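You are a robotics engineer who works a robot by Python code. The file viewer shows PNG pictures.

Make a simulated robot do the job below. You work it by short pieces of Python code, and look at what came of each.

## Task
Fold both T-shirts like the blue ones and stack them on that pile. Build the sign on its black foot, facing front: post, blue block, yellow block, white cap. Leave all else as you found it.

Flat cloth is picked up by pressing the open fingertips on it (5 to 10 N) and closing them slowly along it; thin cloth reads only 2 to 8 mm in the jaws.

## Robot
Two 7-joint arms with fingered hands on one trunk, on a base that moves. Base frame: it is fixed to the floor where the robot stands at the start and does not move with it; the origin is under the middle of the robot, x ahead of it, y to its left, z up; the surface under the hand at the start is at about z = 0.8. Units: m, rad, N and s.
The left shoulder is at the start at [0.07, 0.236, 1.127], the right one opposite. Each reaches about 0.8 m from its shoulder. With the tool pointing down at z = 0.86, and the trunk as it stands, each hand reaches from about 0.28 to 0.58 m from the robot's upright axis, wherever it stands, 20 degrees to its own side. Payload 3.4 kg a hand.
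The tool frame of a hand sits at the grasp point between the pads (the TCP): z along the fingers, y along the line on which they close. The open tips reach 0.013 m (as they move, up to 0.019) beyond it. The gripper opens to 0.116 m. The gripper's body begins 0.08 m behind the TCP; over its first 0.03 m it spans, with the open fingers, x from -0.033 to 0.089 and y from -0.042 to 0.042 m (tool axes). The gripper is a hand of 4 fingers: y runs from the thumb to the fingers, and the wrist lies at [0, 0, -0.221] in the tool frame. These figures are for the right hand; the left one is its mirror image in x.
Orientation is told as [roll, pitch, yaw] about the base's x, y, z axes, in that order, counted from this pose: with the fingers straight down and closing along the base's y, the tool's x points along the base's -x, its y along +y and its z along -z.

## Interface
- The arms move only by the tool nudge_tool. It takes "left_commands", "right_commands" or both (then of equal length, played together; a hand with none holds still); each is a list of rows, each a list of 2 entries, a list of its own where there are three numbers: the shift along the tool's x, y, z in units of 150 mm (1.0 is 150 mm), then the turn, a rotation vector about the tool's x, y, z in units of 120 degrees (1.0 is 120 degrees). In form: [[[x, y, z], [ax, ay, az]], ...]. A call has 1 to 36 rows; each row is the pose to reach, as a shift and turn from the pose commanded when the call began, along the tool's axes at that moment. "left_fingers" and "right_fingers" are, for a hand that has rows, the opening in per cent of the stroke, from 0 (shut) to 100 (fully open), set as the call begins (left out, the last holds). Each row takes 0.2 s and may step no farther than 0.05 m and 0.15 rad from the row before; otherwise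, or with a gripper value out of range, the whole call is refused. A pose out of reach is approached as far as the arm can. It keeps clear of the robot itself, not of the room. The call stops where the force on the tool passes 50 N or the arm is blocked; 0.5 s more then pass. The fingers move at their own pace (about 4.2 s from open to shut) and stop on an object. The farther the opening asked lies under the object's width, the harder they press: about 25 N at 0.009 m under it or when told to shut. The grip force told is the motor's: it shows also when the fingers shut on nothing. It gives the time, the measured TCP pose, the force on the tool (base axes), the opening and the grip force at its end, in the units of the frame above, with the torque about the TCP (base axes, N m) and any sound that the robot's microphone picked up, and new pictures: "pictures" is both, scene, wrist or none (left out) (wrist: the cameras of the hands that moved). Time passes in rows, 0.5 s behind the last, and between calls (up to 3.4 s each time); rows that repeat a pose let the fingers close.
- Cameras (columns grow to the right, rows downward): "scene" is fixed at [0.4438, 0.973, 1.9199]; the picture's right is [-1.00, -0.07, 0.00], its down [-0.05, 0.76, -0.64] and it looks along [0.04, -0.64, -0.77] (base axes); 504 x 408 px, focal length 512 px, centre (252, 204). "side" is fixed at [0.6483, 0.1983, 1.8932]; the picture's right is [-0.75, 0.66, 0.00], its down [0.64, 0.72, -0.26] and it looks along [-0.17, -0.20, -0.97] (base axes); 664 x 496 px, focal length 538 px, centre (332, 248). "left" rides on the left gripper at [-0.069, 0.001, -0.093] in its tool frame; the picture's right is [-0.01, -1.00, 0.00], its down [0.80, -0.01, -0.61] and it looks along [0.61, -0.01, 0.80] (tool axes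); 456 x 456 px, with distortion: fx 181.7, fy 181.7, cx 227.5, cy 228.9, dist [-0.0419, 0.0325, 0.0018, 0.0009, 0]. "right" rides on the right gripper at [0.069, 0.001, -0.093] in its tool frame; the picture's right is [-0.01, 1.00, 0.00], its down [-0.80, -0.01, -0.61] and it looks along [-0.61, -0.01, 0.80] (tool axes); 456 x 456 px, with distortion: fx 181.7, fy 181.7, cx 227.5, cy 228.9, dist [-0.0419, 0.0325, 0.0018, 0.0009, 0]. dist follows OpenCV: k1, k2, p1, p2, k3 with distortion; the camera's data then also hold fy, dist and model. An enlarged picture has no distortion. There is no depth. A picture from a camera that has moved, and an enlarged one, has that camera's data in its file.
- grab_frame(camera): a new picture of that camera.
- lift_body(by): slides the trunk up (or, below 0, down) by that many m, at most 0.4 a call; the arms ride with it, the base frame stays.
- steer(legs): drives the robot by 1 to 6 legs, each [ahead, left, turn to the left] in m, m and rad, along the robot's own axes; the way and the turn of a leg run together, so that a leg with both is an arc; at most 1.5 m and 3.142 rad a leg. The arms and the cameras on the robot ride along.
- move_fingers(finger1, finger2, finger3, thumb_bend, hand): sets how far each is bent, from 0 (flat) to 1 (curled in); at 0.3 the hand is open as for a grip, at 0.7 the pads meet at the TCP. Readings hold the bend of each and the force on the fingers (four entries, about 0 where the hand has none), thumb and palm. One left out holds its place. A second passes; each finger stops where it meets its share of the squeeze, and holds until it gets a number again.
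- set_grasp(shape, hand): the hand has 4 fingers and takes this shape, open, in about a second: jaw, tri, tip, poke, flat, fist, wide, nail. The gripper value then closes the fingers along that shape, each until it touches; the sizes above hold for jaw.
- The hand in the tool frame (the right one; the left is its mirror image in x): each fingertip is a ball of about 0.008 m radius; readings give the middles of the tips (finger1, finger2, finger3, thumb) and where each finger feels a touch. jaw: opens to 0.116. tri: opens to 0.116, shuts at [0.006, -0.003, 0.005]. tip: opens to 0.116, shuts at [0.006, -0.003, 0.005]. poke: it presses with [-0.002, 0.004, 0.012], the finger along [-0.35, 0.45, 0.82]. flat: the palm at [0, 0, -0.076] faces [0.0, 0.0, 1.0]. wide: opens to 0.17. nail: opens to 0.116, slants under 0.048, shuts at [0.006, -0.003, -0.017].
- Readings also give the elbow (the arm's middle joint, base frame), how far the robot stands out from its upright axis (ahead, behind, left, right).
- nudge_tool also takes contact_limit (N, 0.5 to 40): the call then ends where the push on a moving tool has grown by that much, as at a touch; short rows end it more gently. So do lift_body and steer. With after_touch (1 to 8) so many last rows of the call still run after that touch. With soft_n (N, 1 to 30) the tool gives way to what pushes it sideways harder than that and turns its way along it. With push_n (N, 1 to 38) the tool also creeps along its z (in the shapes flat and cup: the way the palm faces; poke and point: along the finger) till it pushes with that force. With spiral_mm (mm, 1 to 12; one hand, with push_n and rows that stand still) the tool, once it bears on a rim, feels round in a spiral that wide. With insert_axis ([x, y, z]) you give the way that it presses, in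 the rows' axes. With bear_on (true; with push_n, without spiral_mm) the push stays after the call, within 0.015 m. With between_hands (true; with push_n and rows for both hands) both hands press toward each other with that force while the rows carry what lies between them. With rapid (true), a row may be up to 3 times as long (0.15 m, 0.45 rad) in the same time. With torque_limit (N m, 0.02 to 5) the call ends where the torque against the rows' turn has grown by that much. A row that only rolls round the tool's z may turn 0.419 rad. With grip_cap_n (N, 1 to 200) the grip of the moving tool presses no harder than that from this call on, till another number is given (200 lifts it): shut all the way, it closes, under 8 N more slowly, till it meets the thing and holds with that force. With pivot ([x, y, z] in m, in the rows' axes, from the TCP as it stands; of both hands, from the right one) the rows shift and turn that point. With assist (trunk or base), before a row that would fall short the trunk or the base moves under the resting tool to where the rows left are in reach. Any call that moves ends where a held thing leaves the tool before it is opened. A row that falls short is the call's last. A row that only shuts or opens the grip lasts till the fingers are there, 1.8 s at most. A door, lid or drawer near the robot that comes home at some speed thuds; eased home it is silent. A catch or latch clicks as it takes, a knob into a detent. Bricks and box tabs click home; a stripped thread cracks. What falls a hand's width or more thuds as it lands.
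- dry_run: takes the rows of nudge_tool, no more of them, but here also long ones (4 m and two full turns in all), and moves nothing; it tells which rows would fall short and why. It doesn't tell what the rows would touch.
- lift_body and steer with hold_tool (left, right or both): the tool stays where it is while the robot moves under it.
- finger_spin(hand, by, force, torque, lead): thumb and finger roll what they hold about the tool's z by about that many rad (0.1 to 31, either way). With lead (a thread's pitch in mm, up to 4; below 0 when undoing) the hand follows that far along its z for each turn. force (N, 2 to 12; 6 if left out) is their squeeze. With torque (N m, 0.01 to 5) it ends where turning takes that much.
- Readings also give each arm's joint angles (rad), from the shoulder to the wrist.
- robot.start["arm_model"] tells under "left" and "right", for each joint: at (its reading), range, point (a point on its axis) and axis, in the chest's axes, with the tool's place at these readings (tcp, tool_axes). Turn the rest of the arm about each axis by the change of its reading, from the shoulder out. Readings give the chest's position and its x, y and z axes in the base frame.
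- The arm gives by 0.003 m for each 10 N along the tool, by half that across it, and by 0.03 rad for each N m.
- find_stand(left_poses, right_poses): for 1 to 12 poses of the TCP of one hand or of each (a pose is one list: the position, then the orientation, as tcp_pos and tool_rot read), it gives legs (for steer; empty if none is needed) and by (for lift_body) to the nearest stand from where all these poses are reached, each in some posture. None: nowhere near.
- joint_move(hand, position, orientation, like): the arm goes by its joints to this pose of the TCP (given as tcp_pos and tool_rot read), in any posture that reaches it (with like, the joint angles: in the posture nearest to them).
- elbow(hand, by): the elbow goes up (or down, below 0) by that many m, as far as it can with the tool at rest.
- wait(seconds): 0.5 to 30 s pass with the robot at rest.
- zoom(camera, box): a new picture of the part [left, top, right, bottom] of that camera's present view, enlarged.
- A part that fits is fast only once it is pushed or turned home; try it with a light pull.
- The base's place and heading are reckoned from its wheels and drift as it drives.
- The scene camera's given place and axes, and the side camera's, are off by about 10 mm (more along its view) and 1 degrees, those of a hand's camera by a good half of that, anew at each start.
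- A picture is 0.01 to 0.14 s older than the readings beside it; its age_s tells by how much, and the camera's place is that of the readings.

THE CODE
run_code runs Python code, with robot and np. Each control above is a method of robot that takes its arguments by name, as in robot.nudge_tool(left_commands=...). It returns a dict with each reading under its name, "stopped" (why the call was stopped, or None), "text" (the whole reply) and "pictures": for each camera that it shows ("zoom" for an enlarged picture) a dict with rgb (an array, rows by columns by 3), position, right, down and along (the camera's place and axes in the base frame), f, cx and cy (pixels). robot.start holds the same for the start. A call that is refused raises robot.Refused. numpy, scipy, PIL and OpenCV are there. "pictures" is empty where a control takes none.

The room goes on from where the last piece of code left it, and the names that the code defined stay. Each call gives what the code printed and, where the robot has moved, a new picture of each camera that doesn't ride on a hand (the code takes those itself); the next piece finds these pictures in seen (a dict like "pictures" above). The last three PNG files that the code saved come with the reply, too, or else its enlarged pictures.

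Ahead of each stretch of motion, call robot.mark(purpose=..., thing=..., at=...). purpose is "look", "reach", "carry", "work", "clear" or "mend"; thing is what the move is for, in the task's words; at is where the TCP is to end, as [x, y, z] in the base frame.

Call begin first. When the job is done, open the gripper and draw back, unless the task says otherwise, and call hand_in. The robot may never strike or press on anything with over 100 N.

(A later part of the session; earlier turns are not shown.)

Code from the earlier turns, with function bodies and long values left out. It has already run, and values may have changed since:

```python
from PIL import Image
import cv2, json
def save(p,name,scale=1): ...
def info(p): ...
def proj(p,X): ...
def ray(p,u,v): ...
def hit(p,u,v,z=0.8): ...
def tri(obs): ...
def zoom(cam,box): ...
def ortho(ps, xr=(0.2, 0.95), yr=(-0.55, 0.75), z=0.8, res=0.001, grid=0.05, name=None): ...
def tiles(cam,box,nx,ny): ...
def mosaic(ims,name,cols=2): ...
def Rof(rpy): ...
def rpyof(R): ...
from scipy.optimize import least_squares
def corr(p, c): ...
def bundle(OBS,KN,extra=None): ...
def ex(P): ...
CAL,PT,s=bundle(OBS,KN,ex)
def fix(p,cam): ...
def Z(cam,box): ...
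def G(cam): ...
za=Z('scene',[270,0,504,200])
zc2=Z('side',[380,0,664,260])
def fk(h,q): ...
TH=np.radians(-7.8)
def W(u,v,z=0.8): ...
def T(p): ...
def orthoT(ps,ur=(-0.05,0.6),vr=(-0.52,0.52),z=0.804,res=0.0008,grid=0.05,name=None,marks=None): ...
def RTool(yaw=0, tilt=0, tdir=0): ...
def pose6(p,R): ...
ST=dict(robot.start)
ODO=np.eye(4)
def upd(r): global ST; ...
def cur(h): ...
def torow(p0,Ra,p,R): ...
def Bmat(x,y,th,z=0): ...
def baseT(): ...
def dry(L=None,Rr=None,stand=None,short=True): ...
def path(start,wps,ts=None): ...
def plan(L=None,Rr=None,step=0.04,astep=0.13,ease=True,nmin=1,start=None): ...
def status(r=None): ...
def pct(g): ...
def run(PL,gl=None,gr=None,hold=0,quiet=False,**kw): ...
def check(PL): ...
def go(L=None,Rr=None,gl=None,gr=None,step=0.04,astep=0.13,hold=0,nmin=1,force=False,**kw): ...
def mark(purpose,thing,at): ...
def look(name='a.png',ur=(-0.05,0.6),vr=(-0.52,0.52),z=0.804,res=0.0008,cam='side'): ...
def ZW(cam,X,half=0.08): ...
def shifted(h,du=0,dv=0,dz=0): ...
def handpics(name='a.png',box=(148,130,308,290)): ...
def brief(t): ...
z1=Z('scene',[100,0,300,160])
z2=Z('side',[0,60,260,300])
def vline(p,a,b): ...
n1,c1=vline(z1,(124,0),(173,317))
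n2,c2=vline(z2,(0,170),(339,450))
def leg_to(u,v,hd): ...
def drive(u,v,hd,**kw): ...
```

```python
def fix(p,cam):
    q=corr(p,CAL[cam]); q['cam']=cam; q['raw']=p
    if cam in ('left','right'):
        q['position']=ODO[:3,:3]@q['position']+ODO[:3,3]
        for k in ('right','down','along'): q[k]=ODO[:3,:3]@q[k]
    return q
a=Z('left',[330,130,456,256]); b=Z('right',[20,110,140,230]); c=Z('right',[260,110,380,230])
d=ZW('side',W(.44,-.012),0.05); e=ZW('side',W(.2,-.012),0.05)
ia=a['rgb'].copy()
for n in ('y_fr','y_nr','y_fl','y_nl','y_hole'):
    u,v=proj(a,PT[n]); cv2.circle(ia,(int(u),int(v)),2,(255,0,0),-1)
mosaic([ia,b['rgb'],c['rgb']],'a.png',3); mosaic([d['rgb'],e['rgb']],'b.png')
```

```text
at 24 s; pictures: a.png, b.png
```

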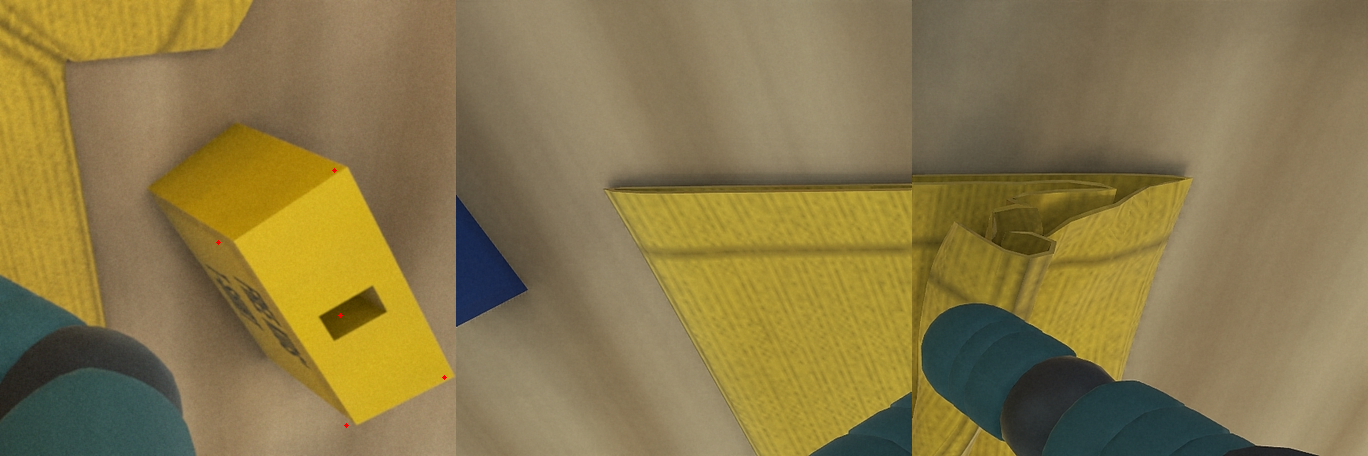

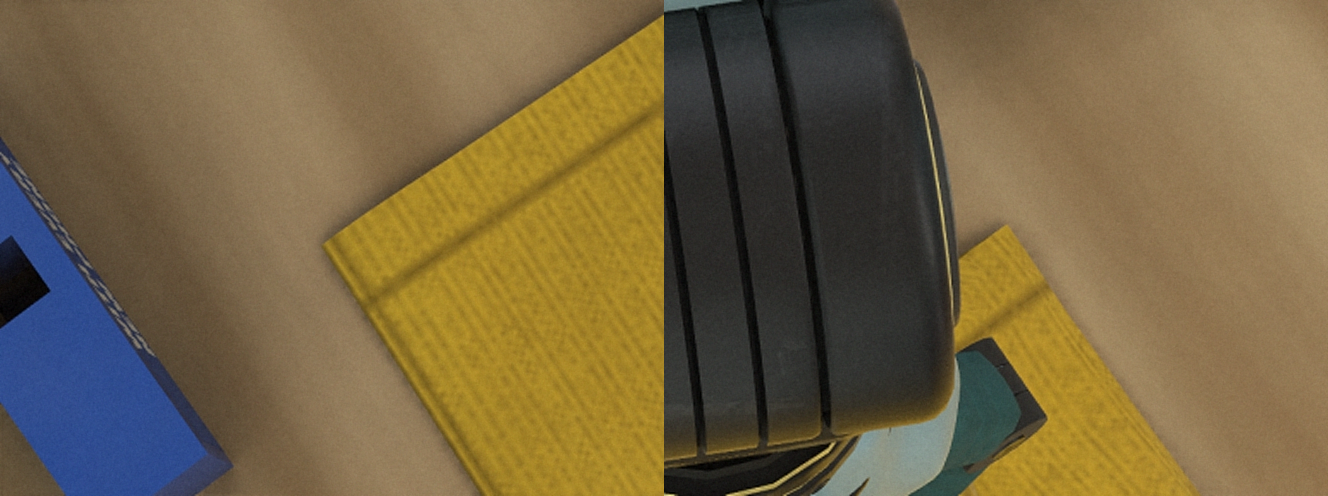

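```python
def refit_odo(obs,prior=(0.01,0.01,0.015)):
    global ODO
    c=obs[0][0]['position']*np.array([1,1,0])
    def M(v): return Bmat(c[0]+v[0],c[1]+v[1],v[2])@Bmat(-c[0],-c[1],0)
    def res(v):
        Mi=np.linalg.inv(M(v)); o=list(np.array(v)/prior)
        for p,u,w,X in obs: o+=list((proj(p,Mi[:3,:3]@X+Mi[:3,3])-[u,w])/2)
        return o
    s=least_squares(res,np.zeros(3),x_scale=0.01); print('drift',np.round(s.x,4),'res px',np.round(s.fun[3:]*2,1)); ODO=M(s.x)@ODO
hf=hit(d,324,243,0.803); hn=hit(e,343,225,0.805); print(T(hf),T(hn))
refit_odo([(a,346,167,PT['y_fl']),(a,235,240,PT['y_nl']),(a,455,376,PT['y_fr']),(a,357,424,PT['y_nr']),(a,353,313,PT['y_hole']),(b,71,290,PT['b_nlb']),(b,148,188,hf),(c,279,178,hn)])
status()
z=ZW('scene',W(.49,.28),0.08); save(z,'a.png')
L=[(W(.47,.285,.87),RTool(60)),(W(.489,.2845,.828),RTool(60))]; Rr=[(W(.41,.017,.865),RTool(90)),(W(.426,.017,.828),RTool(90))]
print(check(plan(L+[(W(.489,.2845,.812),RTool(60))],Rr+[(W(.426,.017,.812),RTool(90))])))
```

```text
[ 0.44069759 -0.01323999  0.803     ] [ 0.19632026 -0.01398032  0.805     ]
drift [-0.0033  0.0023  0.002 ] res px [ 4.7  3.9 -1.9  3.4  1.2  2.1  0.2  1.7  0.4  3.5  1.1  3.4  0.   6.5
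 -1.  -1.3]
left T [0.3291 0.2788 0.8907] z-ax [-0.  0. -1.] y-ax [-0.86  0.51  0.  ] F [-0.6  0.4  0.3] gap 0.0363 grip 0.0 q [1.84, 0.49, -1.95, 1.68, -1.36, 1.31, 0.56]
right T [0.2868 0.0091 0.8801] z-ax [ 0.    0.01 -1.  ] y-ax [-1.    0.01  0.  ] F [ 0.3  0.3 -0.4] gap 0.0357 grip 0.0 q [1.5, 0.92, -1.58, 2.02, 1.51, -1.52, -2.01]
t 24.5 base (array([-0.1421,  0.1789]), np.float64(1.5), 1.1295)
left hand would fall short: row 6, 7 (row 6: the arm is stretched; short by 0.02 m and 0.0 rad; no clear posture reaches the last pose from here; it does with the base 0.1 m ahead and 0.0 to the left; it does with the tool turned by [-0.157, -0.209, 0.0] rad about the base axes; with assist the robot looks for a place from which the rows are in reach)
at 24 s; pictures: scene, side, a.png
```

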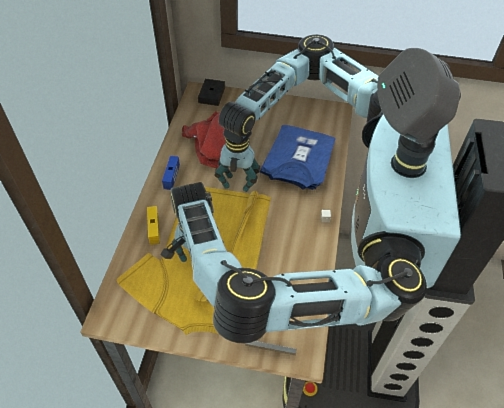

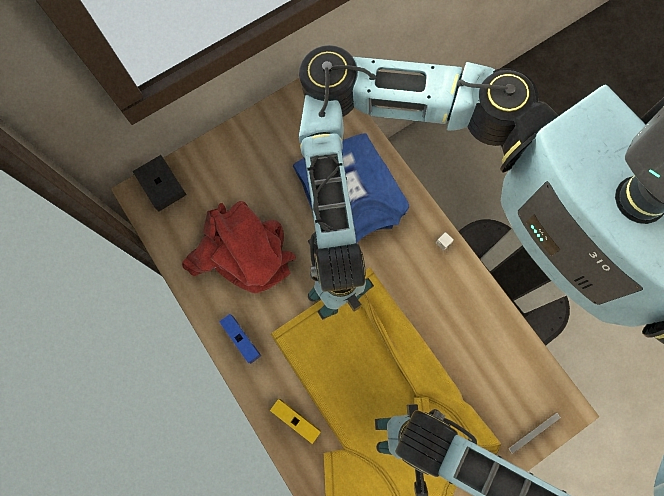

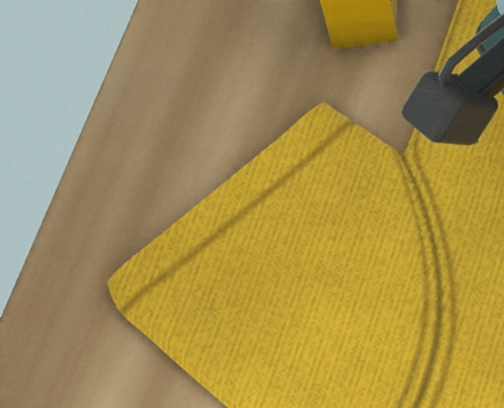

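```python
s1=T(hit(z,326,102,0.805)); s2=T(hit(z,107,286,0.805)); print(s1,s2)
t_=(s2-s1)[:2]; t_/=np.linalg.norm(t_); n_f=np.array([-t_[1],t_[0]]); cen=(s1+s2)[:2]/2; print(cen,n_f)
gl_=cen+0.014*n_f
RL=RTool(60,4,-30)
u,v,_=baseT()[0].tolist()+[0]
print(brief(dry([(W(*gl_,.83),RL),(W(*gl_,.81),RL)],[(W(.426,.017,.83),RTool(90)),(W(.426,.017,.81),RTool(90))],(u,v,1.5,1.065))))
RL=RTool(60)
print(brief(dry([(W(*gl_,.83),RL),(W(*gl_,.81),RL)],[(W(.426,.017,.83),RTool(90)),(W(.426,.017,.81),RTool(90))],(u,v,1.5,1.05))))
print(brief(dry([(W(*gl_,.83),RL),(W(*gl_,.81),RL)],[(W(.426,.017,.83),RTool(90)),(W(.426,.017,.81),RTool(90))],(u,v,1.5,1.03))))
```

```text
[0.475122   0.23343525 0.805     ] [0.52931828 0.32731943 0.805     ]
[0.50222014 0.28037734] [-0.86605647  0.49994619]
every row is in reach
left hand would fall short: row 2 (row 2: the arm is stretched; short by 0.01 m and 0.0 rad
left hand would fall short: row 1, 2 (row 1: the arm is stretched; short by 0.003 m and 0.0 rad
at 24 s; pictures: scene, side
```

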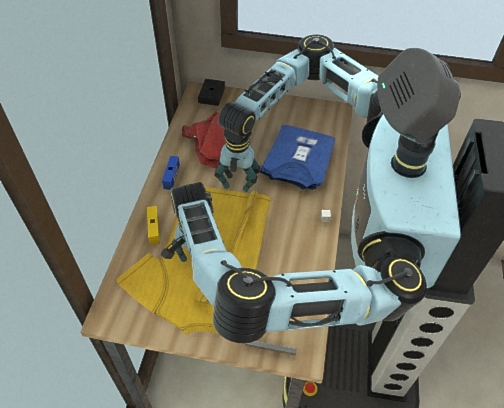

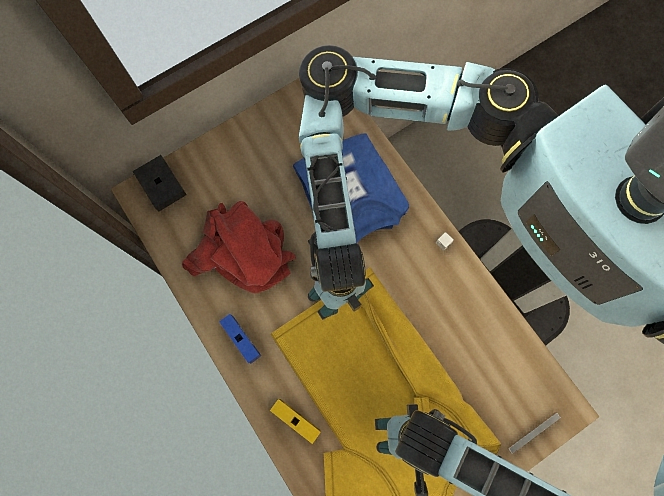

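```python
for su,sv,hd,cz in [(-0.118,0.18,1.5,1.08),(-0.118,0.185,1.5,1.10),(-0.12,0.185,2,1.07)]:
    L=[(W(*gl_,.84),RTool(60)),(W(*gl_,.81),RTool(60)),(W(.38,.30,.9),RTool(90,4,0)),(W(.262,.29,.83),RTool(120,8,0))]
    Rr=[(W(.42,.02,.87),RTool(90)),(W(.426,.02,.812),RTool(90)),(W(.37,.02,.85),RTool(90,8,0)),(W(.315,.02,.83),RTool(90,25,0))]
    L2=[(W(.35,.37,.88),RTool(0)),(W(.35,.385,.815),RTool(0)),(W(.35,.28,.95),RTool(0))]
    R2=[(W(.22,.2,.88),RTool(0)),(W(.22,.385,.815),RTool(0)),(W(.22,.28,.95),RTool(0))]
    print('==',su,sv,hd,cz,brief(dry(L+L2,Rr+R2,(su,sv,hd,cz))))
```

```text
== -0.118 0.18 1.5 1.08 every row is in reach
== -0.118 0.185 1.5 1.1 every row is in reach
== -0.12 0.185 2 1.07 every row is in reach
at 24 s; pictures: scene, side
```

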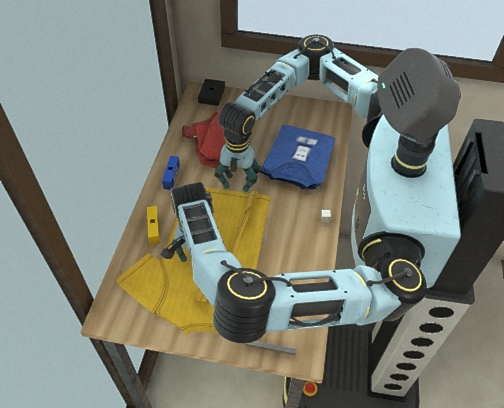

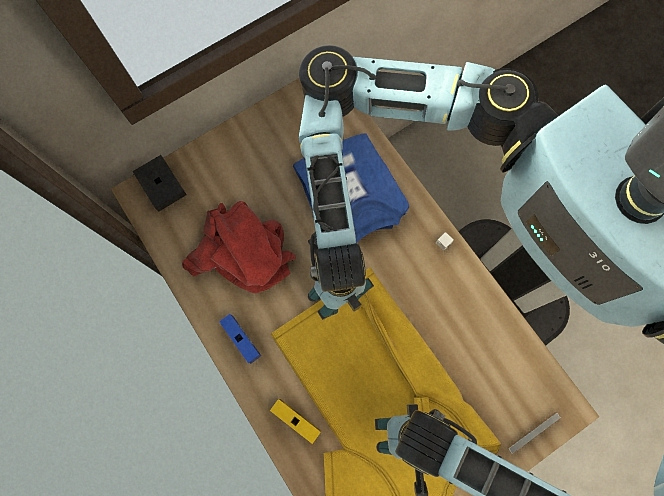

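```python
upd(robot.steer(legs=[[0.025,0.002,0]])); upd(robot.lift_body(by=-0.04))
L=[(W(*(gl_+[-0.02,0]),.845),RTool(60)),(W(*gl_,.826),RTool(60))]; Rr=[(W(.41,.016,.842),RTool(90)),(W(.426,.016,.826),RTool(90))]
r=go(L,Rr,gl=0.026,gr=0.026)
handpics()
```

```text
left T [0.4907 0.2877 0.8255] z-ax [-0.  0. -1.] y-ax [-0.86  0.5   0.  ] F [-0.9  0.5 -0.2] gap 0.0252 grip 0.0 q [1.62, 0.11, -1.89, 0.74, -1.3, 1.4, 0.05]
right T [0.426  0.0171 0.8252] z-ax [-0. -0. -1.] y-ax [-1. -0.  0.] F [-0.4 -0.2  0.5] gap 0.0273 grip 0.0 q [1.5, 0.64, -1.58, 1.44, 1.52, -1.5, -2.3]
   left joints allow a turn about the tool's z of : [2.967, -2.967]
   right joints allow a turn about the tool's z of : [5.236, -0.698]
t 29.3 base (array([-0.1221,  0.1796]), np.float64(1.73), 1.0885)
at 29 s; pictures: scene, side, a.png
```

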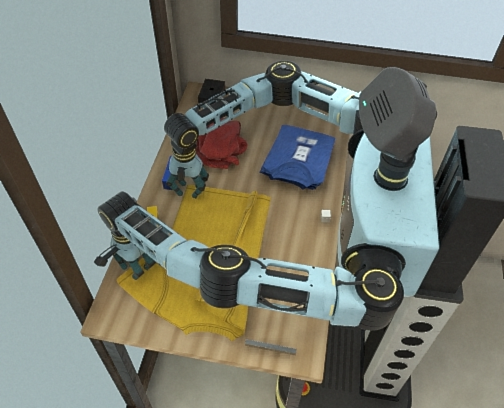

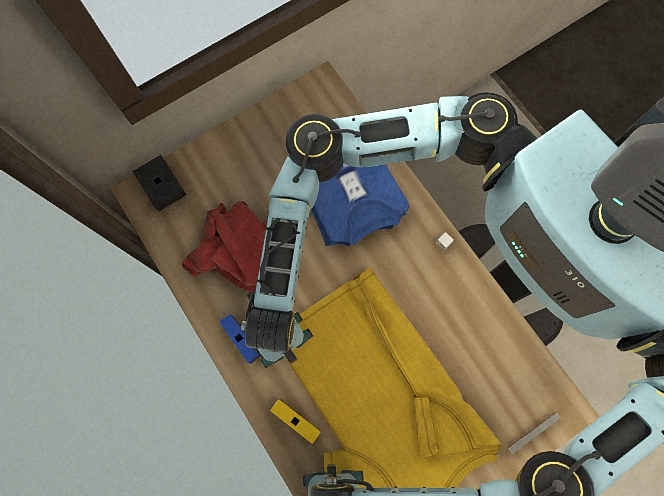

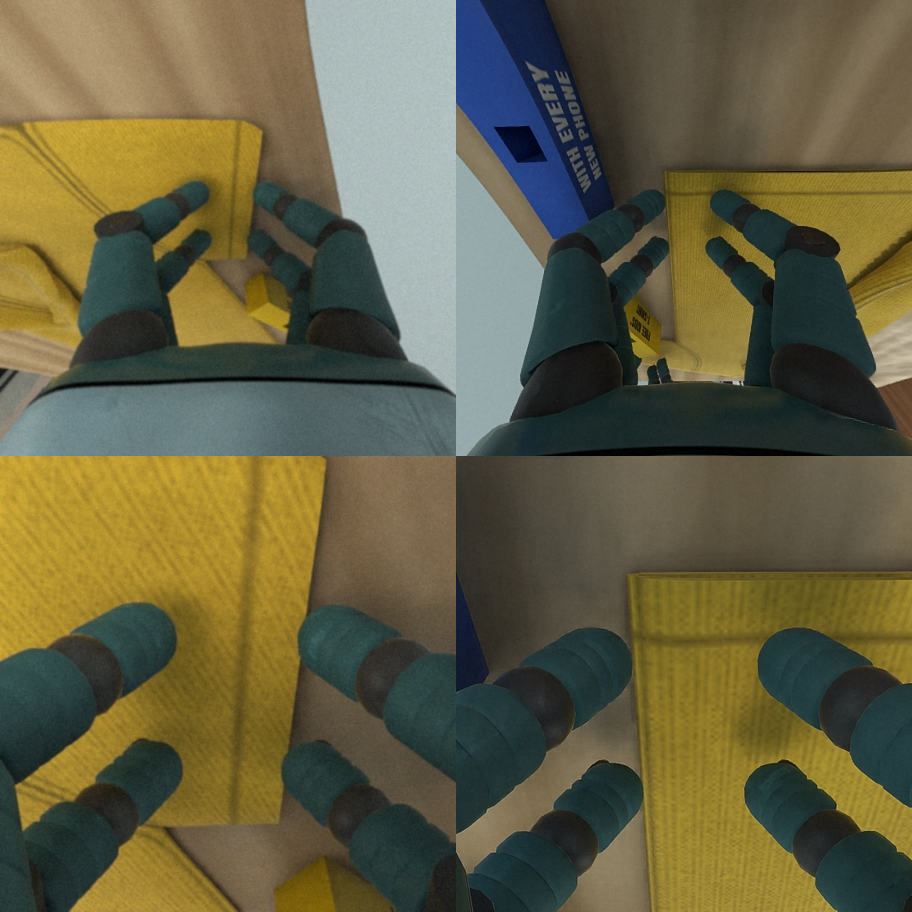

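```python
def pinch(hands,shift={},dz=-0.009,n=5,f=7):
    PL={h:[shifted(h,dz=dz*0.7),shifted(h,dz=dz)] for h in hands}
    r=run(PL,hold=2,push_n=f,quiet=True); print('pressed',[(np.round(T(cur(h)[0]),4),ST[h+'_wrist_force'][2]) for h in hands])
    PL={h:[shifted(h,*(np.array(shift.get(h,(0,0)))*k/n)) for k in range(1,n+1)] for h in hands}
    return run(PL,gl=0 if 'left' in hands else None,gr=0 if 'right' in hands else None,hold=2,push_n=f)
mark('work','yellow T-shirt: pinch far sleeve and hem corner',W(*gl_,.815))
r=pinch(['left','right'],{'left':n_f*0.009,'right':(-0.010,0)})
handpics()
```

```text
pressed [(array([0.4897, 0.2892, 0.8136]), 9.8), (array([0.4251, 0.0175, 0.814 ]), 10.6)]
left T [0.4814 0.2934 0.8148] z-ax [-0.  0. -1.] y-ax [-0.87  0.5   0.  ] F [-1.1  0.   6.9] gap 0.0 grip 25.3 q [1.62, 0.16, -1.9, 0.83, -1.32, 1.37, 0.08]
right T [0.4151 0.0179 0.8156] z-ax [-0. -0. -1.] y-ax [-1. -0.  0.] F [0.3 0.5 7.6] gap 0.0 grip 24.5 q [1.47, 0.66, -1.59, 1.49, 1.5, -1.49, -2.28]
   left joints allow a turn about the tool's z of : [2.967, -2.967]
   right joints allow a turn about the tool's z of : [5.236, -0.698]
t 32.9 base (array([-0.122 ,  0.1796]), np.float64(1.84), 1.0885)
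at 33 s; pictures: scene, side, a.png
```

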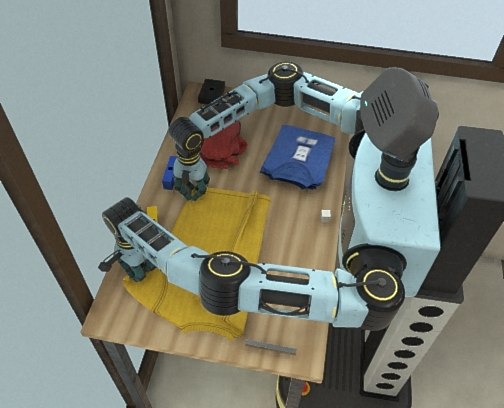

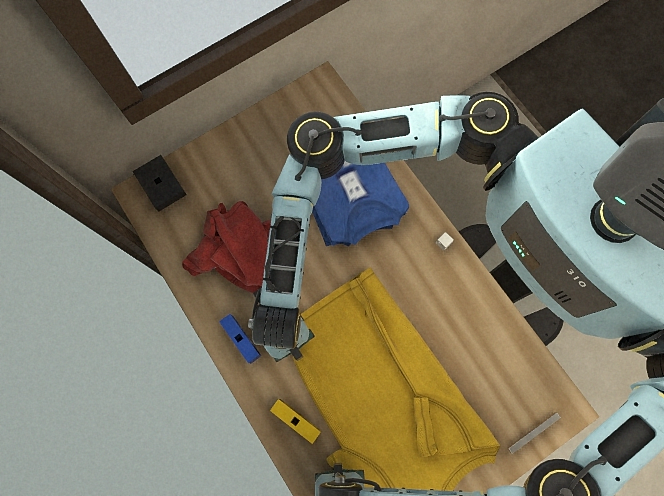

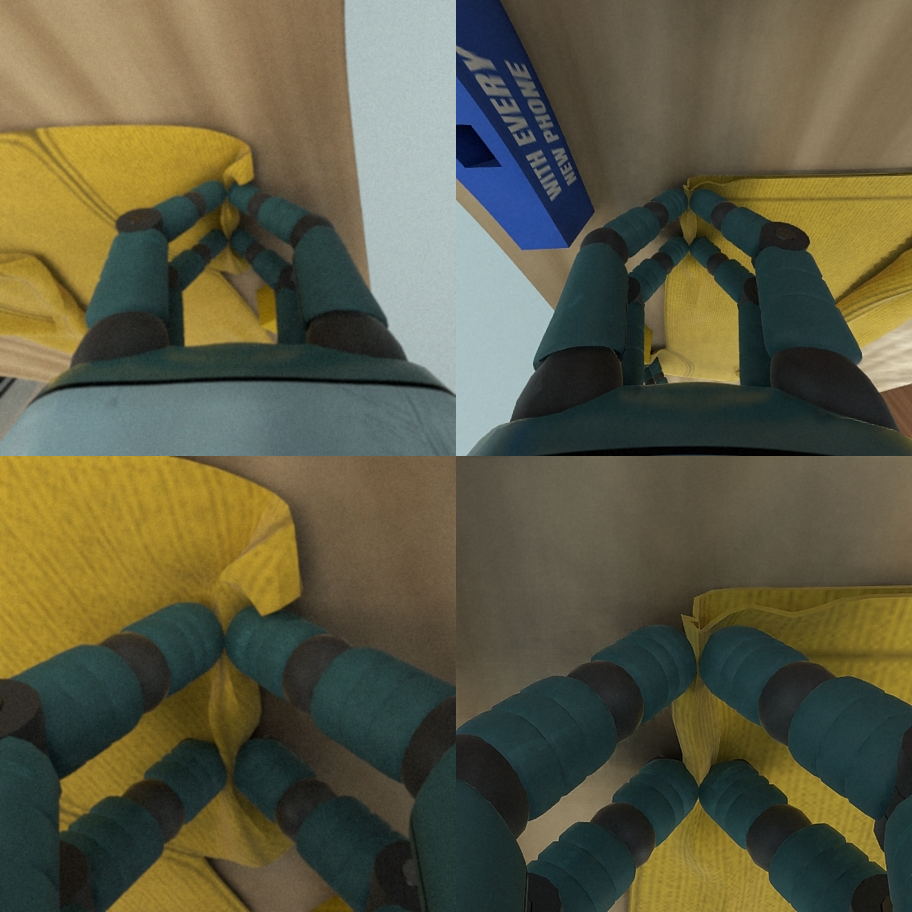

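```python
mark('work','yellow T-shirt: fold the far side in',W(.283,.297,.838))
L=[(W(.462,.296,.852),RTool(66)),(W(.41,.298,.89),RTool(82,3,0)),(W(.34,.298,.885),RTool(102,6,0)),(W(.30,.298,.857),RTool(114,8,0)),(W(.282,.298,.837),RTool(120,8,0))]
Rr=[(W(.411,.017,.829),RTool(90,2,0)),(W(.39,.015,.846),RTool(90,10,0)),(W(.366,.014,.845),RTool(90,18,0)),(W(.353,.014,.835),RTool(90,24,0)),(W(.347,.014,.826),RTool(90,25,0))]
r=go(L,Rr,step=0.02,astep=0.1,quiet=True)
held=[Z('left',[148,130,308,290])['rgb'],Z('right',[148,130,308,290])['rgb']]
mark('clear','yellow T-shirt',W(.26,.29,.89))
L=[(W(.273,.293,.838),RTool(120,6,0)),(W(.255,.283,.842),RTool(120,2,0)),(W(.26,.285,.895),RTool(110))]
Rr=[(W(.337,.014,.826),RTool(90,20,0)),(W(.31,.014,.828),RTool(90,8,0)),(W(.29,.02,.89),RTool(80))]
PL=plan(L[:1],Rr[:1],step=0.003,ease=False); P2=plan(L[1:],Rr[1:],step=0.014,start={'left':L[0],'right':Rr[0]})
PL={h:PL[h]+P2[h] for h in PL}; t=check(PL); print(t); assert 'every' in t
r=run(PL,gl=0.03,gr=0.03)
mosaic(held+[G('left')['rgb'],G('right')['rgb']],'a.png')
ps=look('b.png',ur=(0.0,0.58),vr=(-0.35,0.5),res=0.0007,z=0.81)
```

```text
every row is in reach
left T [0.2605 0.2852 0.8951] z-ax [-0. -0. -1.] y-ax [-0.94 -0.34  0.  ] F [-1.5  0.3 -0.7] gap 0.03 grip 0.1 q [2.01, 0.65, -1.92, 2.09, -1.3, 1.34, 1.66]
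right T [0.2899 0.0203 0.8895] z-ax [-0.  0. -1.] y-ax [-0.99  0.17  0.  ] F [ 0.  -0.2 -0.6] gap 0.0302 grip 0.2 q [1.59, 0.93, -1.52, 2.1, 1.62, -1.62, -1.77]
   left joints allow a turn about the tool's z of : [4.712, -1.396]
   right joints allow a turn about the tool's z of : [4.712, -1.222]
t 40.0 base (array([-0.1221,  0.1796]), np.float64(1.73), 1.0898)
at 40 s; pictures: scene, side, a.png, b.png
```

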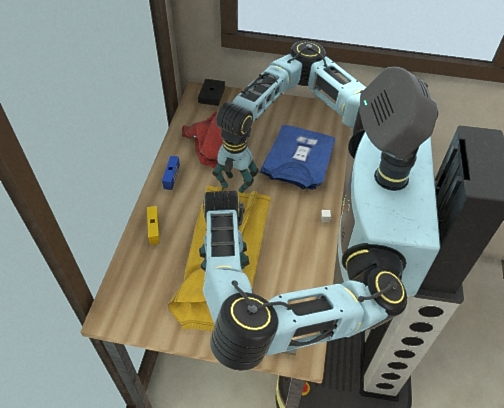

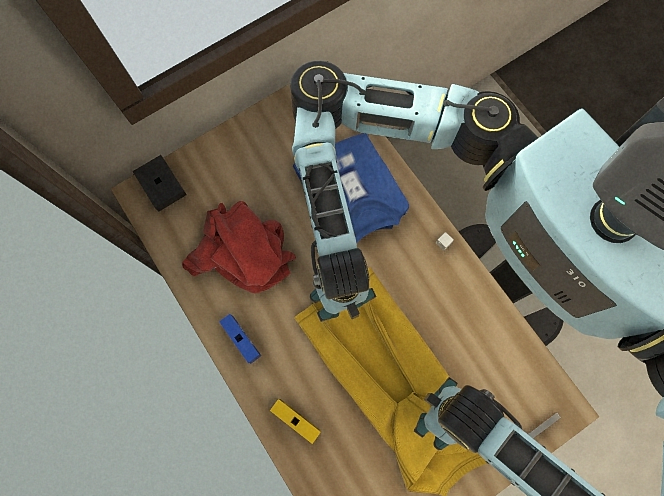

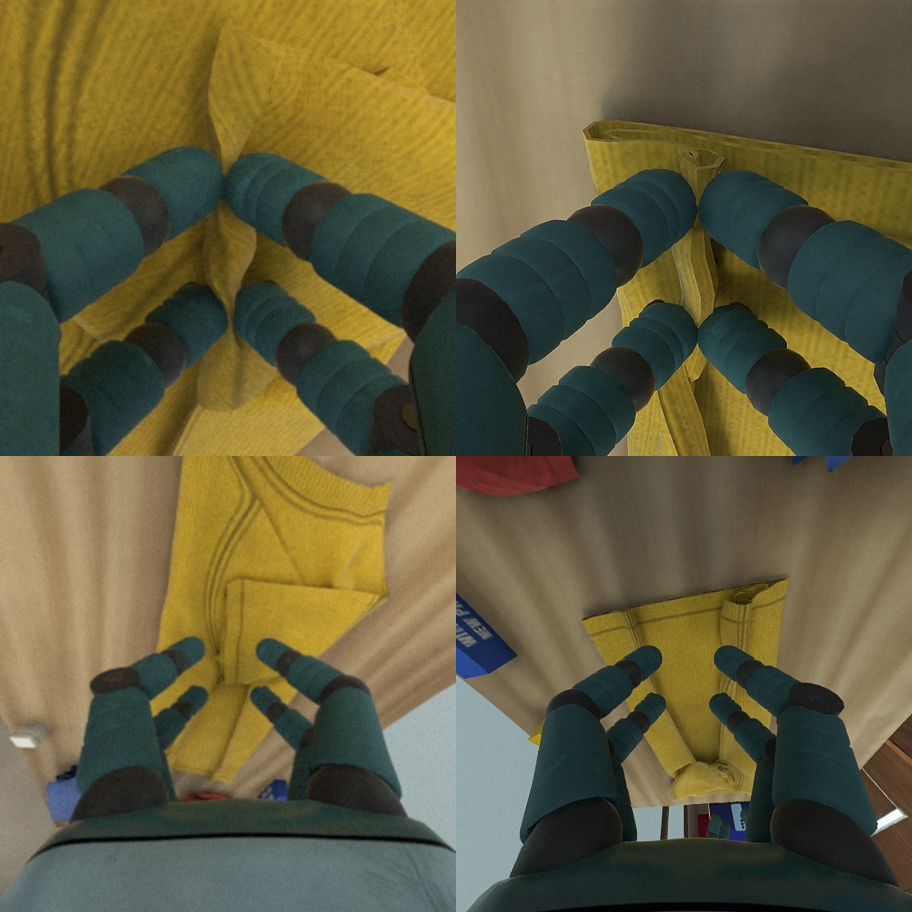

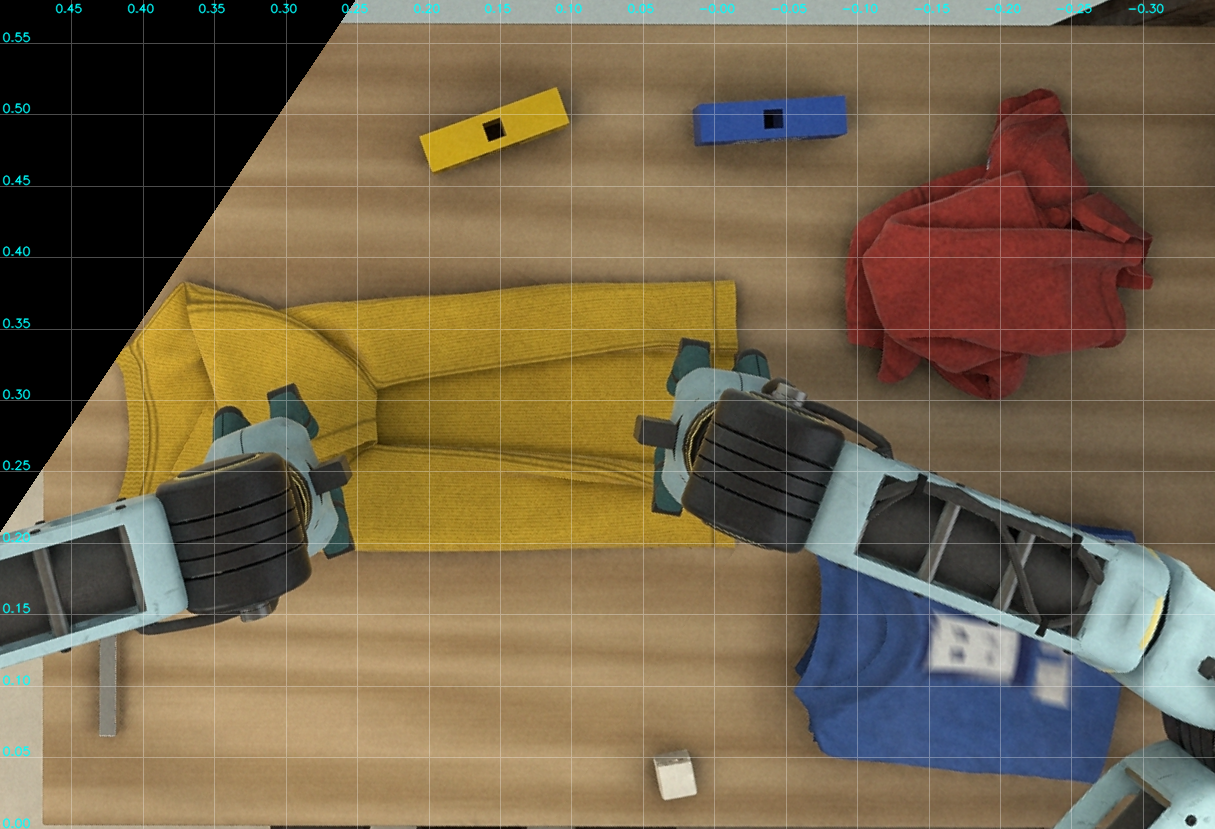

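```python
gL=Z('left',[100,0,456,300])
A=orthoT(gL,ur=(0.14,0.44),vr=(0.22,0.48),z=0.806,res=0.0005,name='a1.png')
sc=ZW('scene',W(.3,.37),0.13); orthoT(sc,ur=(0.14,0.44),vr=(0.22,0.48),z=0.806,res=0.0005,name='a2.png')
sd=ZW('side',W(.3,.33),0.13); orthoT(sd,ur=(0.14,0.44),vr=(0.22,0.48),z=0.806,res=0.0005,name='a3.png')
def cat(names,out,cols=3): mosaic([np.array(Image.open(n).convert('RGB')) for n in names],out,cols)
cat(['a1.png','a2.png','a3.png'],'a.png')
import os
for n in ['a1.png','a2.png','a3.png']: os.remove(n)
mosaic([gL['rgb'],sc['rgb']],'b.png')
```

```text
at 40 s; pictures: a.png, b.png
```

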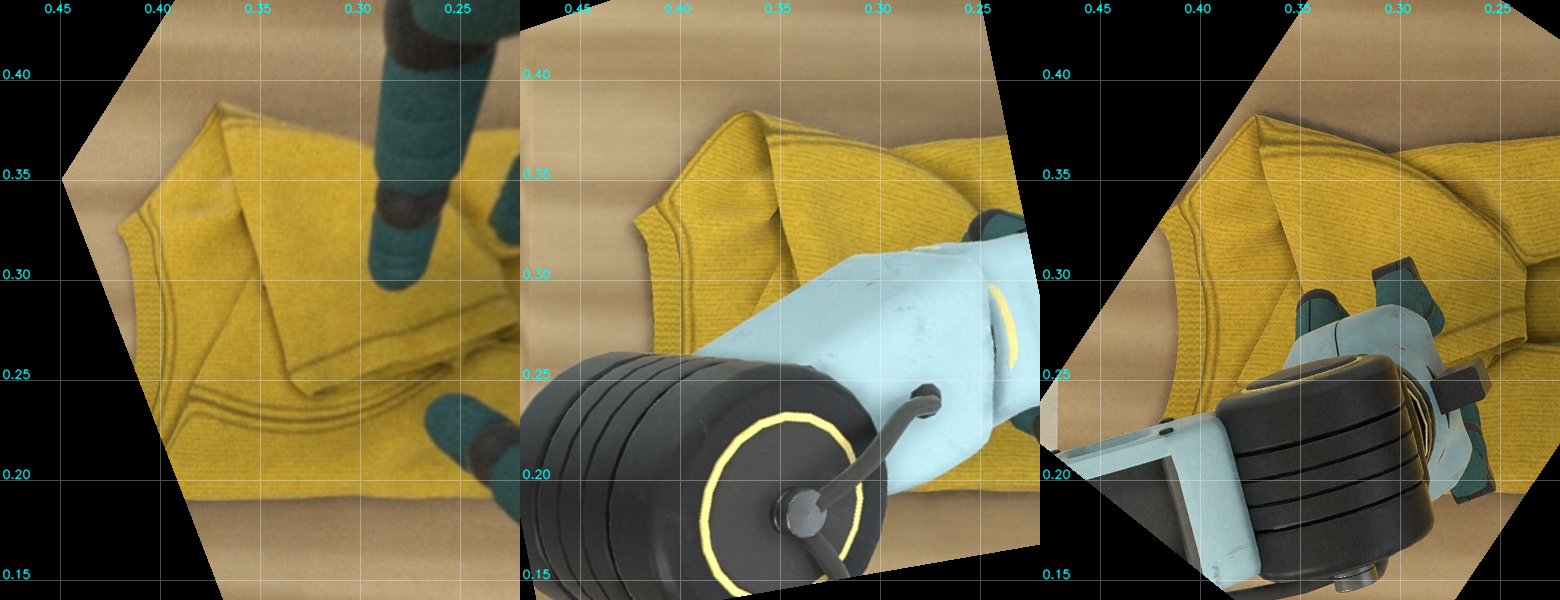

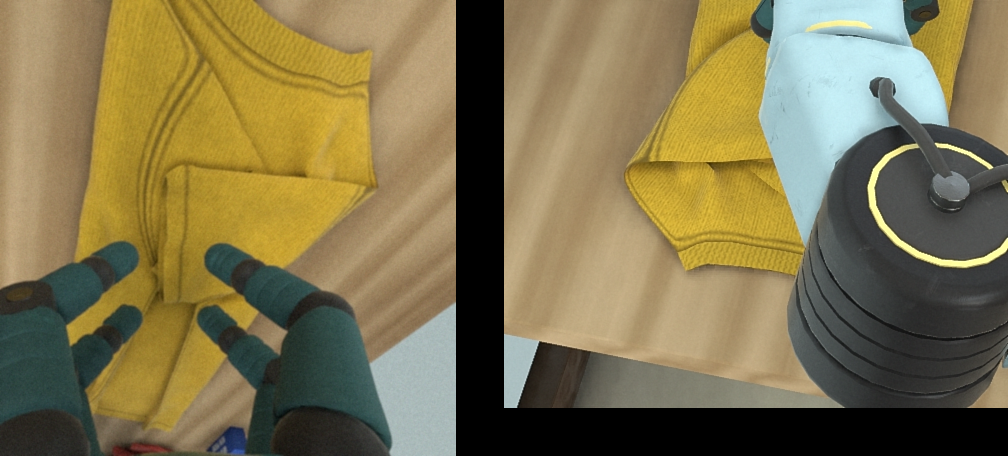

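```python
gR=Z('right',[100,80,356,260])
orthoT(gR,ur=(0.16,0.42),vr=(-0.06,0.1),z=0.805,res=0.0004,name='a.png',grid=0.02)
for su,sv,hd,cz in [(-0.122,0.135,1.7,1.09),(-0.122,0.15,1.7,1.09)]:
    L=[(W(.35,.1,.89),RTool(30)),(W(.356,.0,.85),RTool(0)),(W(.356,.0,.81),RTool(0)),(W(.356,.1,.92),RTool(0)),(W(.356,.2,.93),RTool(0))]
    Rr=[(W(.23,-.02,.89),RTool(30)),(W(.224,.0,.85),RTool(0)),(W(.224,.0,.81),RTool(0)),(W(.224,.1,.92),RTool(0)),(W(.224,.2,.93),RTool(0))]
    print(sv,brief(dry(L,Rr,(su,sv,hd,cz))))
for su,sv,hd,cz in [(-0.122,0.18,1.7,1.09),(-0.122,0.19,1.7,1.09),(-0.122,0.18,5,1.09)]:
  for yr in (0,-180):
    L=[(W(.356,.2,.93),RTool(0)),(W(.356,.39,.85),RTool(0)),(W(.335,.395,.81),RTool(0))]
    Rr=[(W(.224,.0,.9),RTool(yr/2)),(W(.224,.39,.85),RTool(yr)),(W(.216,.395,.81),RTool(yr))]
    print(sv,hd,yr,brief(dry(L,Rr,(su,sv,hd,cz))))
```

```text
0.135 every row is in reach
0.15 left hand would fall short: row 3 (row 3: joint 2 at its end (1 is at the shoulder); short by 0.026 m and 0.017 rad
0.18 1.7 0 right hand would fall short: row 3 (row 3: joint 2 at its end (1 is at the shoulder); short by 0.035 m and 0.0 rad
0.18 1.7 -180 right hand would fall short: row 2, 3 (row 2: joint 7 at its end (1 is at the shoulder); short by 0.009 m and 0.105 rad
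0.19 1.7 0 every row is in reach
0.19 1.7 -180 right hand would fall short: row 2, 3 (row 2: joint 7 at its end (1 is at the shoulder); short by 0.008 m and 0.105 rad
0.18 5 0 every row is in reach
0.18 5 -180 right hand would fall short: row 2, 3 (row 2: joint 7 at its end (1 is at the shoulder); short by 0.006 m and 0.07 rad
at 40 s; pictures: scene, side, a.png
```

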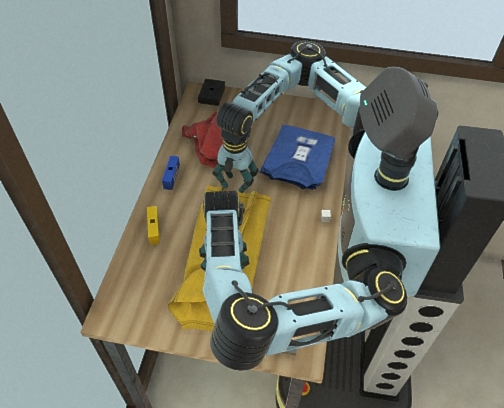

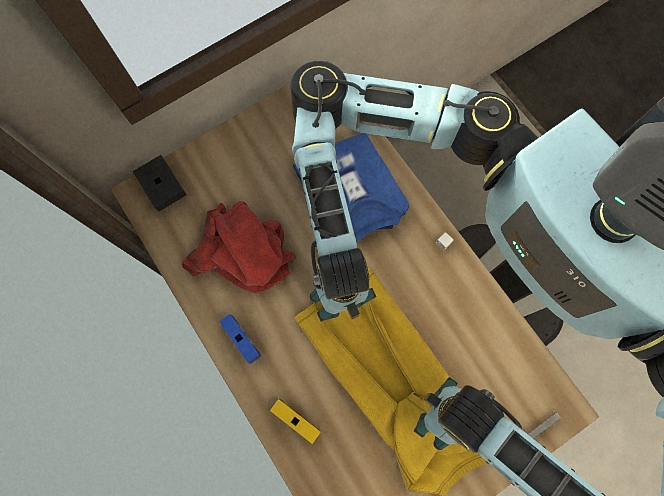

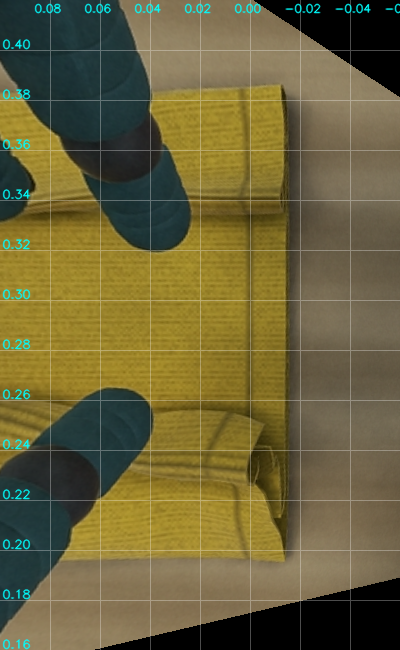

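```python
mark('reach','yellow T-shirt: hem corners',W(.357,.002,.815))
upd(robot.steer(legs=[[0.0,-0.05,0]]))
L=[(W(.335,.13,.895),RTool(50)),(W(.357,.012,.865),RTool(5)),(W(.357,.002,.834),RTool(0))]
Rr=[(W(.245,-.02,.89),RTool(40)),(W(.226,-.002,.865),RTool(4)),(W(.226,.002,.834),RTool(0))]
r=go(L,Rr,gl=0.031,gr=0.031)
handpics()
```

```text
left T [0.3568 0.0026 0.8342] z-ax [-0. -0. -1.] y-ax [-0.  1. -0.] F [-0.   0.2  0.8] gap 0.03 grip 0.1 q [1.62, -0.3, -1.78, 0.88, -1.4, 1.43, -0.44]
right T [0.2264 0.0025 0.8342] z-ax [ 0. -0. -1.] y-ax [ 0.  1. -0.] F [ 0.2 -0.2  0.4] gap 0.0307 grip 0.1 q [1.52, 0.88, -1.64, 2.31, 1.46, -1.52, -0.11]
   left joints allow a turn about the tool's z of : [2.443, -3.491]
   right joints allow a turn about the tool's z of : [3.142, -2.793]
t 45.4 base (array([-0.1153,  0.1273]), np.float64(1.61), 1.0894)
at 46 s; pictures: scene, side, a.png
```

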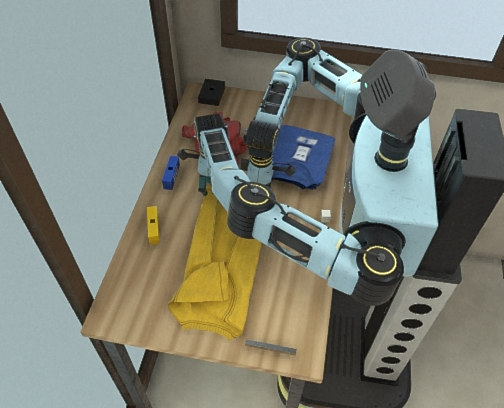

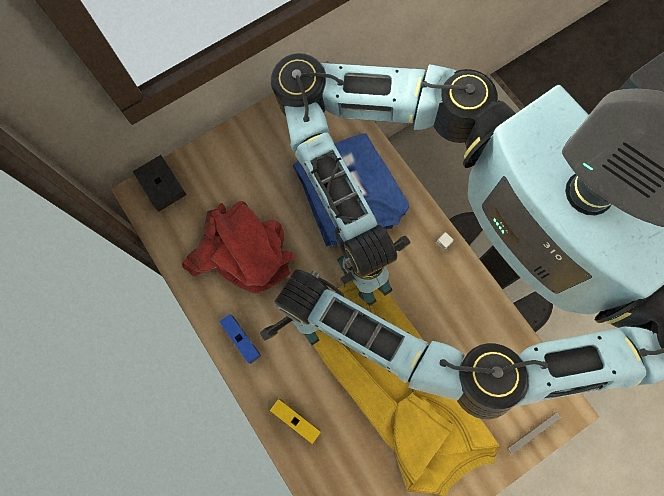

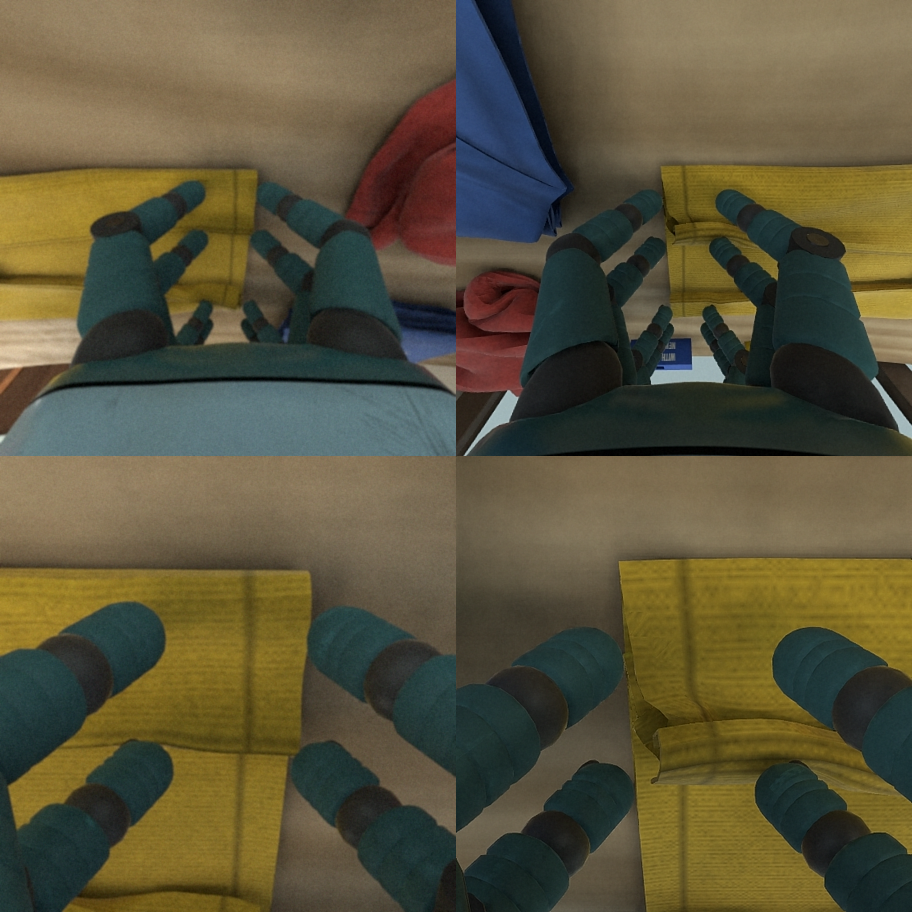

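```python
mark('work','yellow T-shirt: pinch the hem',W(.357,.012,.816))
r=pinch(['left','right'],{'left':(0,0.011),'right':(0,0.011)},dz=-0.015,n=6)
handpics()
```

```text
pressed [(array([0.3568, 0.0031, 0.8152]), 8.1), (array([0.2262, 0.0033, 0.8161]), 9.1)]
left T [0.3567 0.0133 0.8157] z-ax [ 0. -0. -1.] y-ax [-0.  1. -0.] F [-0.5 -0.8  6.6] gap 0.0 grip 25.1 q [1.59, -0.26, -1.8, 0.93, -1.41, 1.39, -0.42]
right T [0.226  0.0134 0.816 ] z-ax [ 0.01 -0.   -1.  ] y-ax [ 0.  1. -0.] F [ 1.  -2.1  5.7] gap 0.0 grip 24.8 q [1.47, 0.84, -1.66, 2.28, 1.4, -1.49, -0.09]
   left joints allow a turn about the tool's z of : [2.443, -3.491]
   right joints allow a turn about the tool's z of : [3.142, -2.793]
t 49.2 base (array([-0.1152,  0.1272]), np.float64(1.73), 1.0894)
at 49 s; pictures: scene, side, a.png
```

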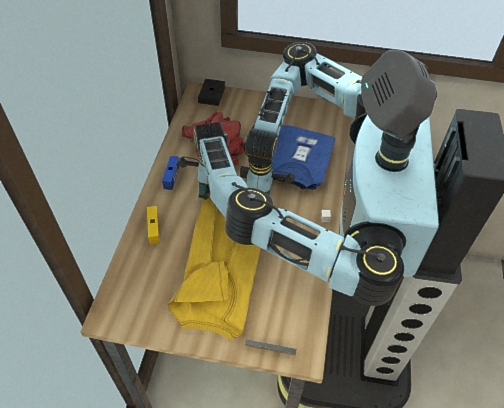

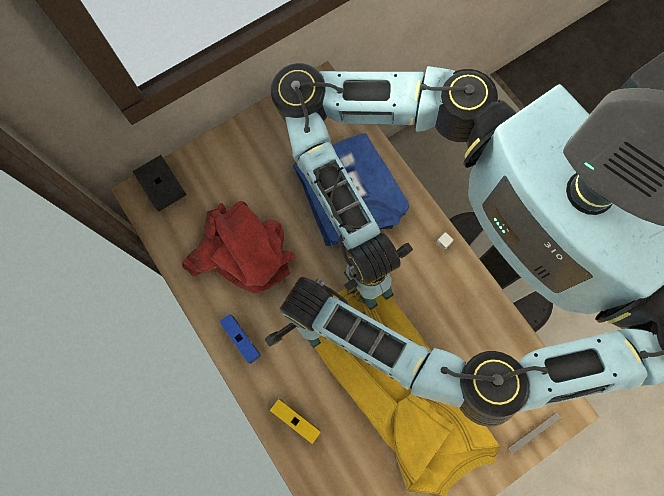

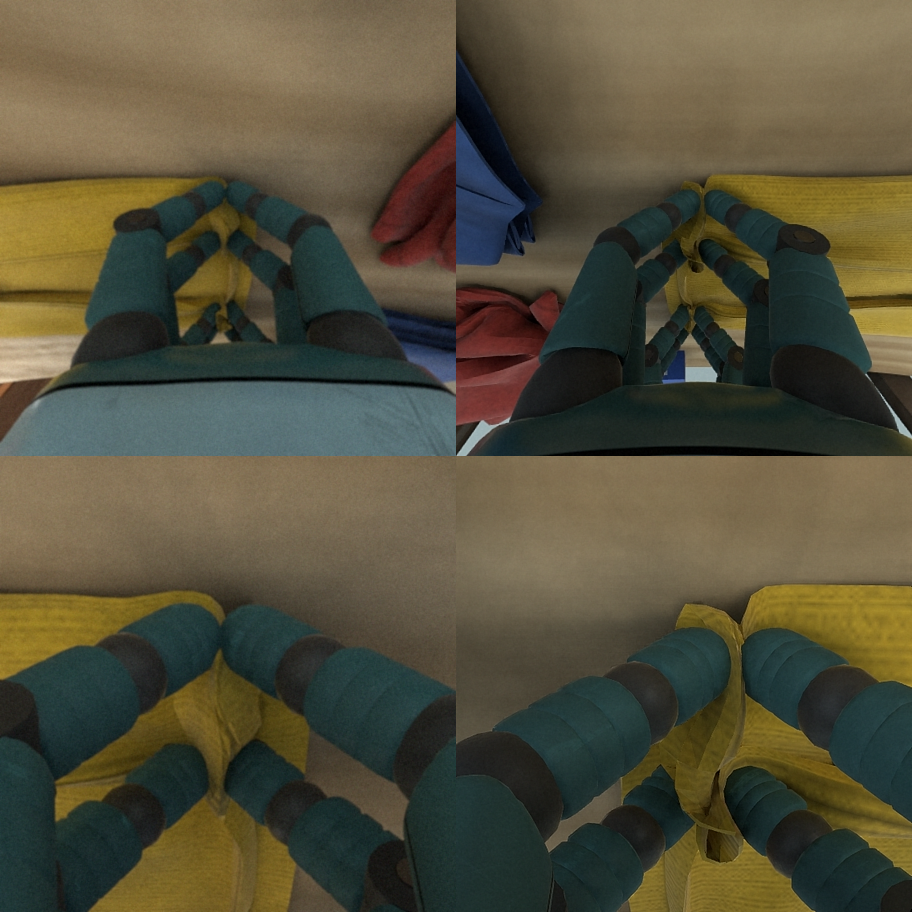

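```python
mark('work','yellow T-shirt: fold the hem up to the collar',W(.352,.372,.838))
def both(pts,ul,ur_,yl=0,yr=0):
    L=[(W(ul,v,z),RTool(yl,tl,-90)) for v,z,tl in pts]; Rr=[(W(ur_,v,z),RTool(yr,tl,-90)) for v,z,tl in pts]; return L,Rr
L,Rr=both([(.03,.855,0),(.09,.905,0),(.17,.925,0)],.355,.224)
r=go(L,Rr,step=0.025,quiet=True)
drive(-0.118,0.186,3)
handpics()
mosaic([ZW('scene',W(.29,.25,.85),0.16)['rgb'],ZW('side',W(.29,.22,.85),0.16)['rgb']],'b.png')
```

```text
leg [-0.     0.059  0.024]
left T [0.3526 0.2419 0.9231] z-ax [ 0. -0. -1.] y-ax [-0.02  1.   -0.  ] F [-0.6 -1.3  0.3] gap 0.0 grip 25.3 q [1.81, 0.34, -1.69, 1.54, -1.34, 1.53, -0.41]
right T [0.2213 0.239  0.9231] z-ax [-0. -0. -1.] y-ax [-0.02  1.    0.  ] F [ 0.1 -0.1 -0.5] gap 0.0 grip 25.2 q [1.66, 0.23, -1.47, 1.89, 1.69, -1.66, 0.13]
t 54.2 base (array([-0.1224,  0.1892]), np.float64(3.04), 1.0894)
at 54 s; pictures: scene, side, a.png, b.png
```

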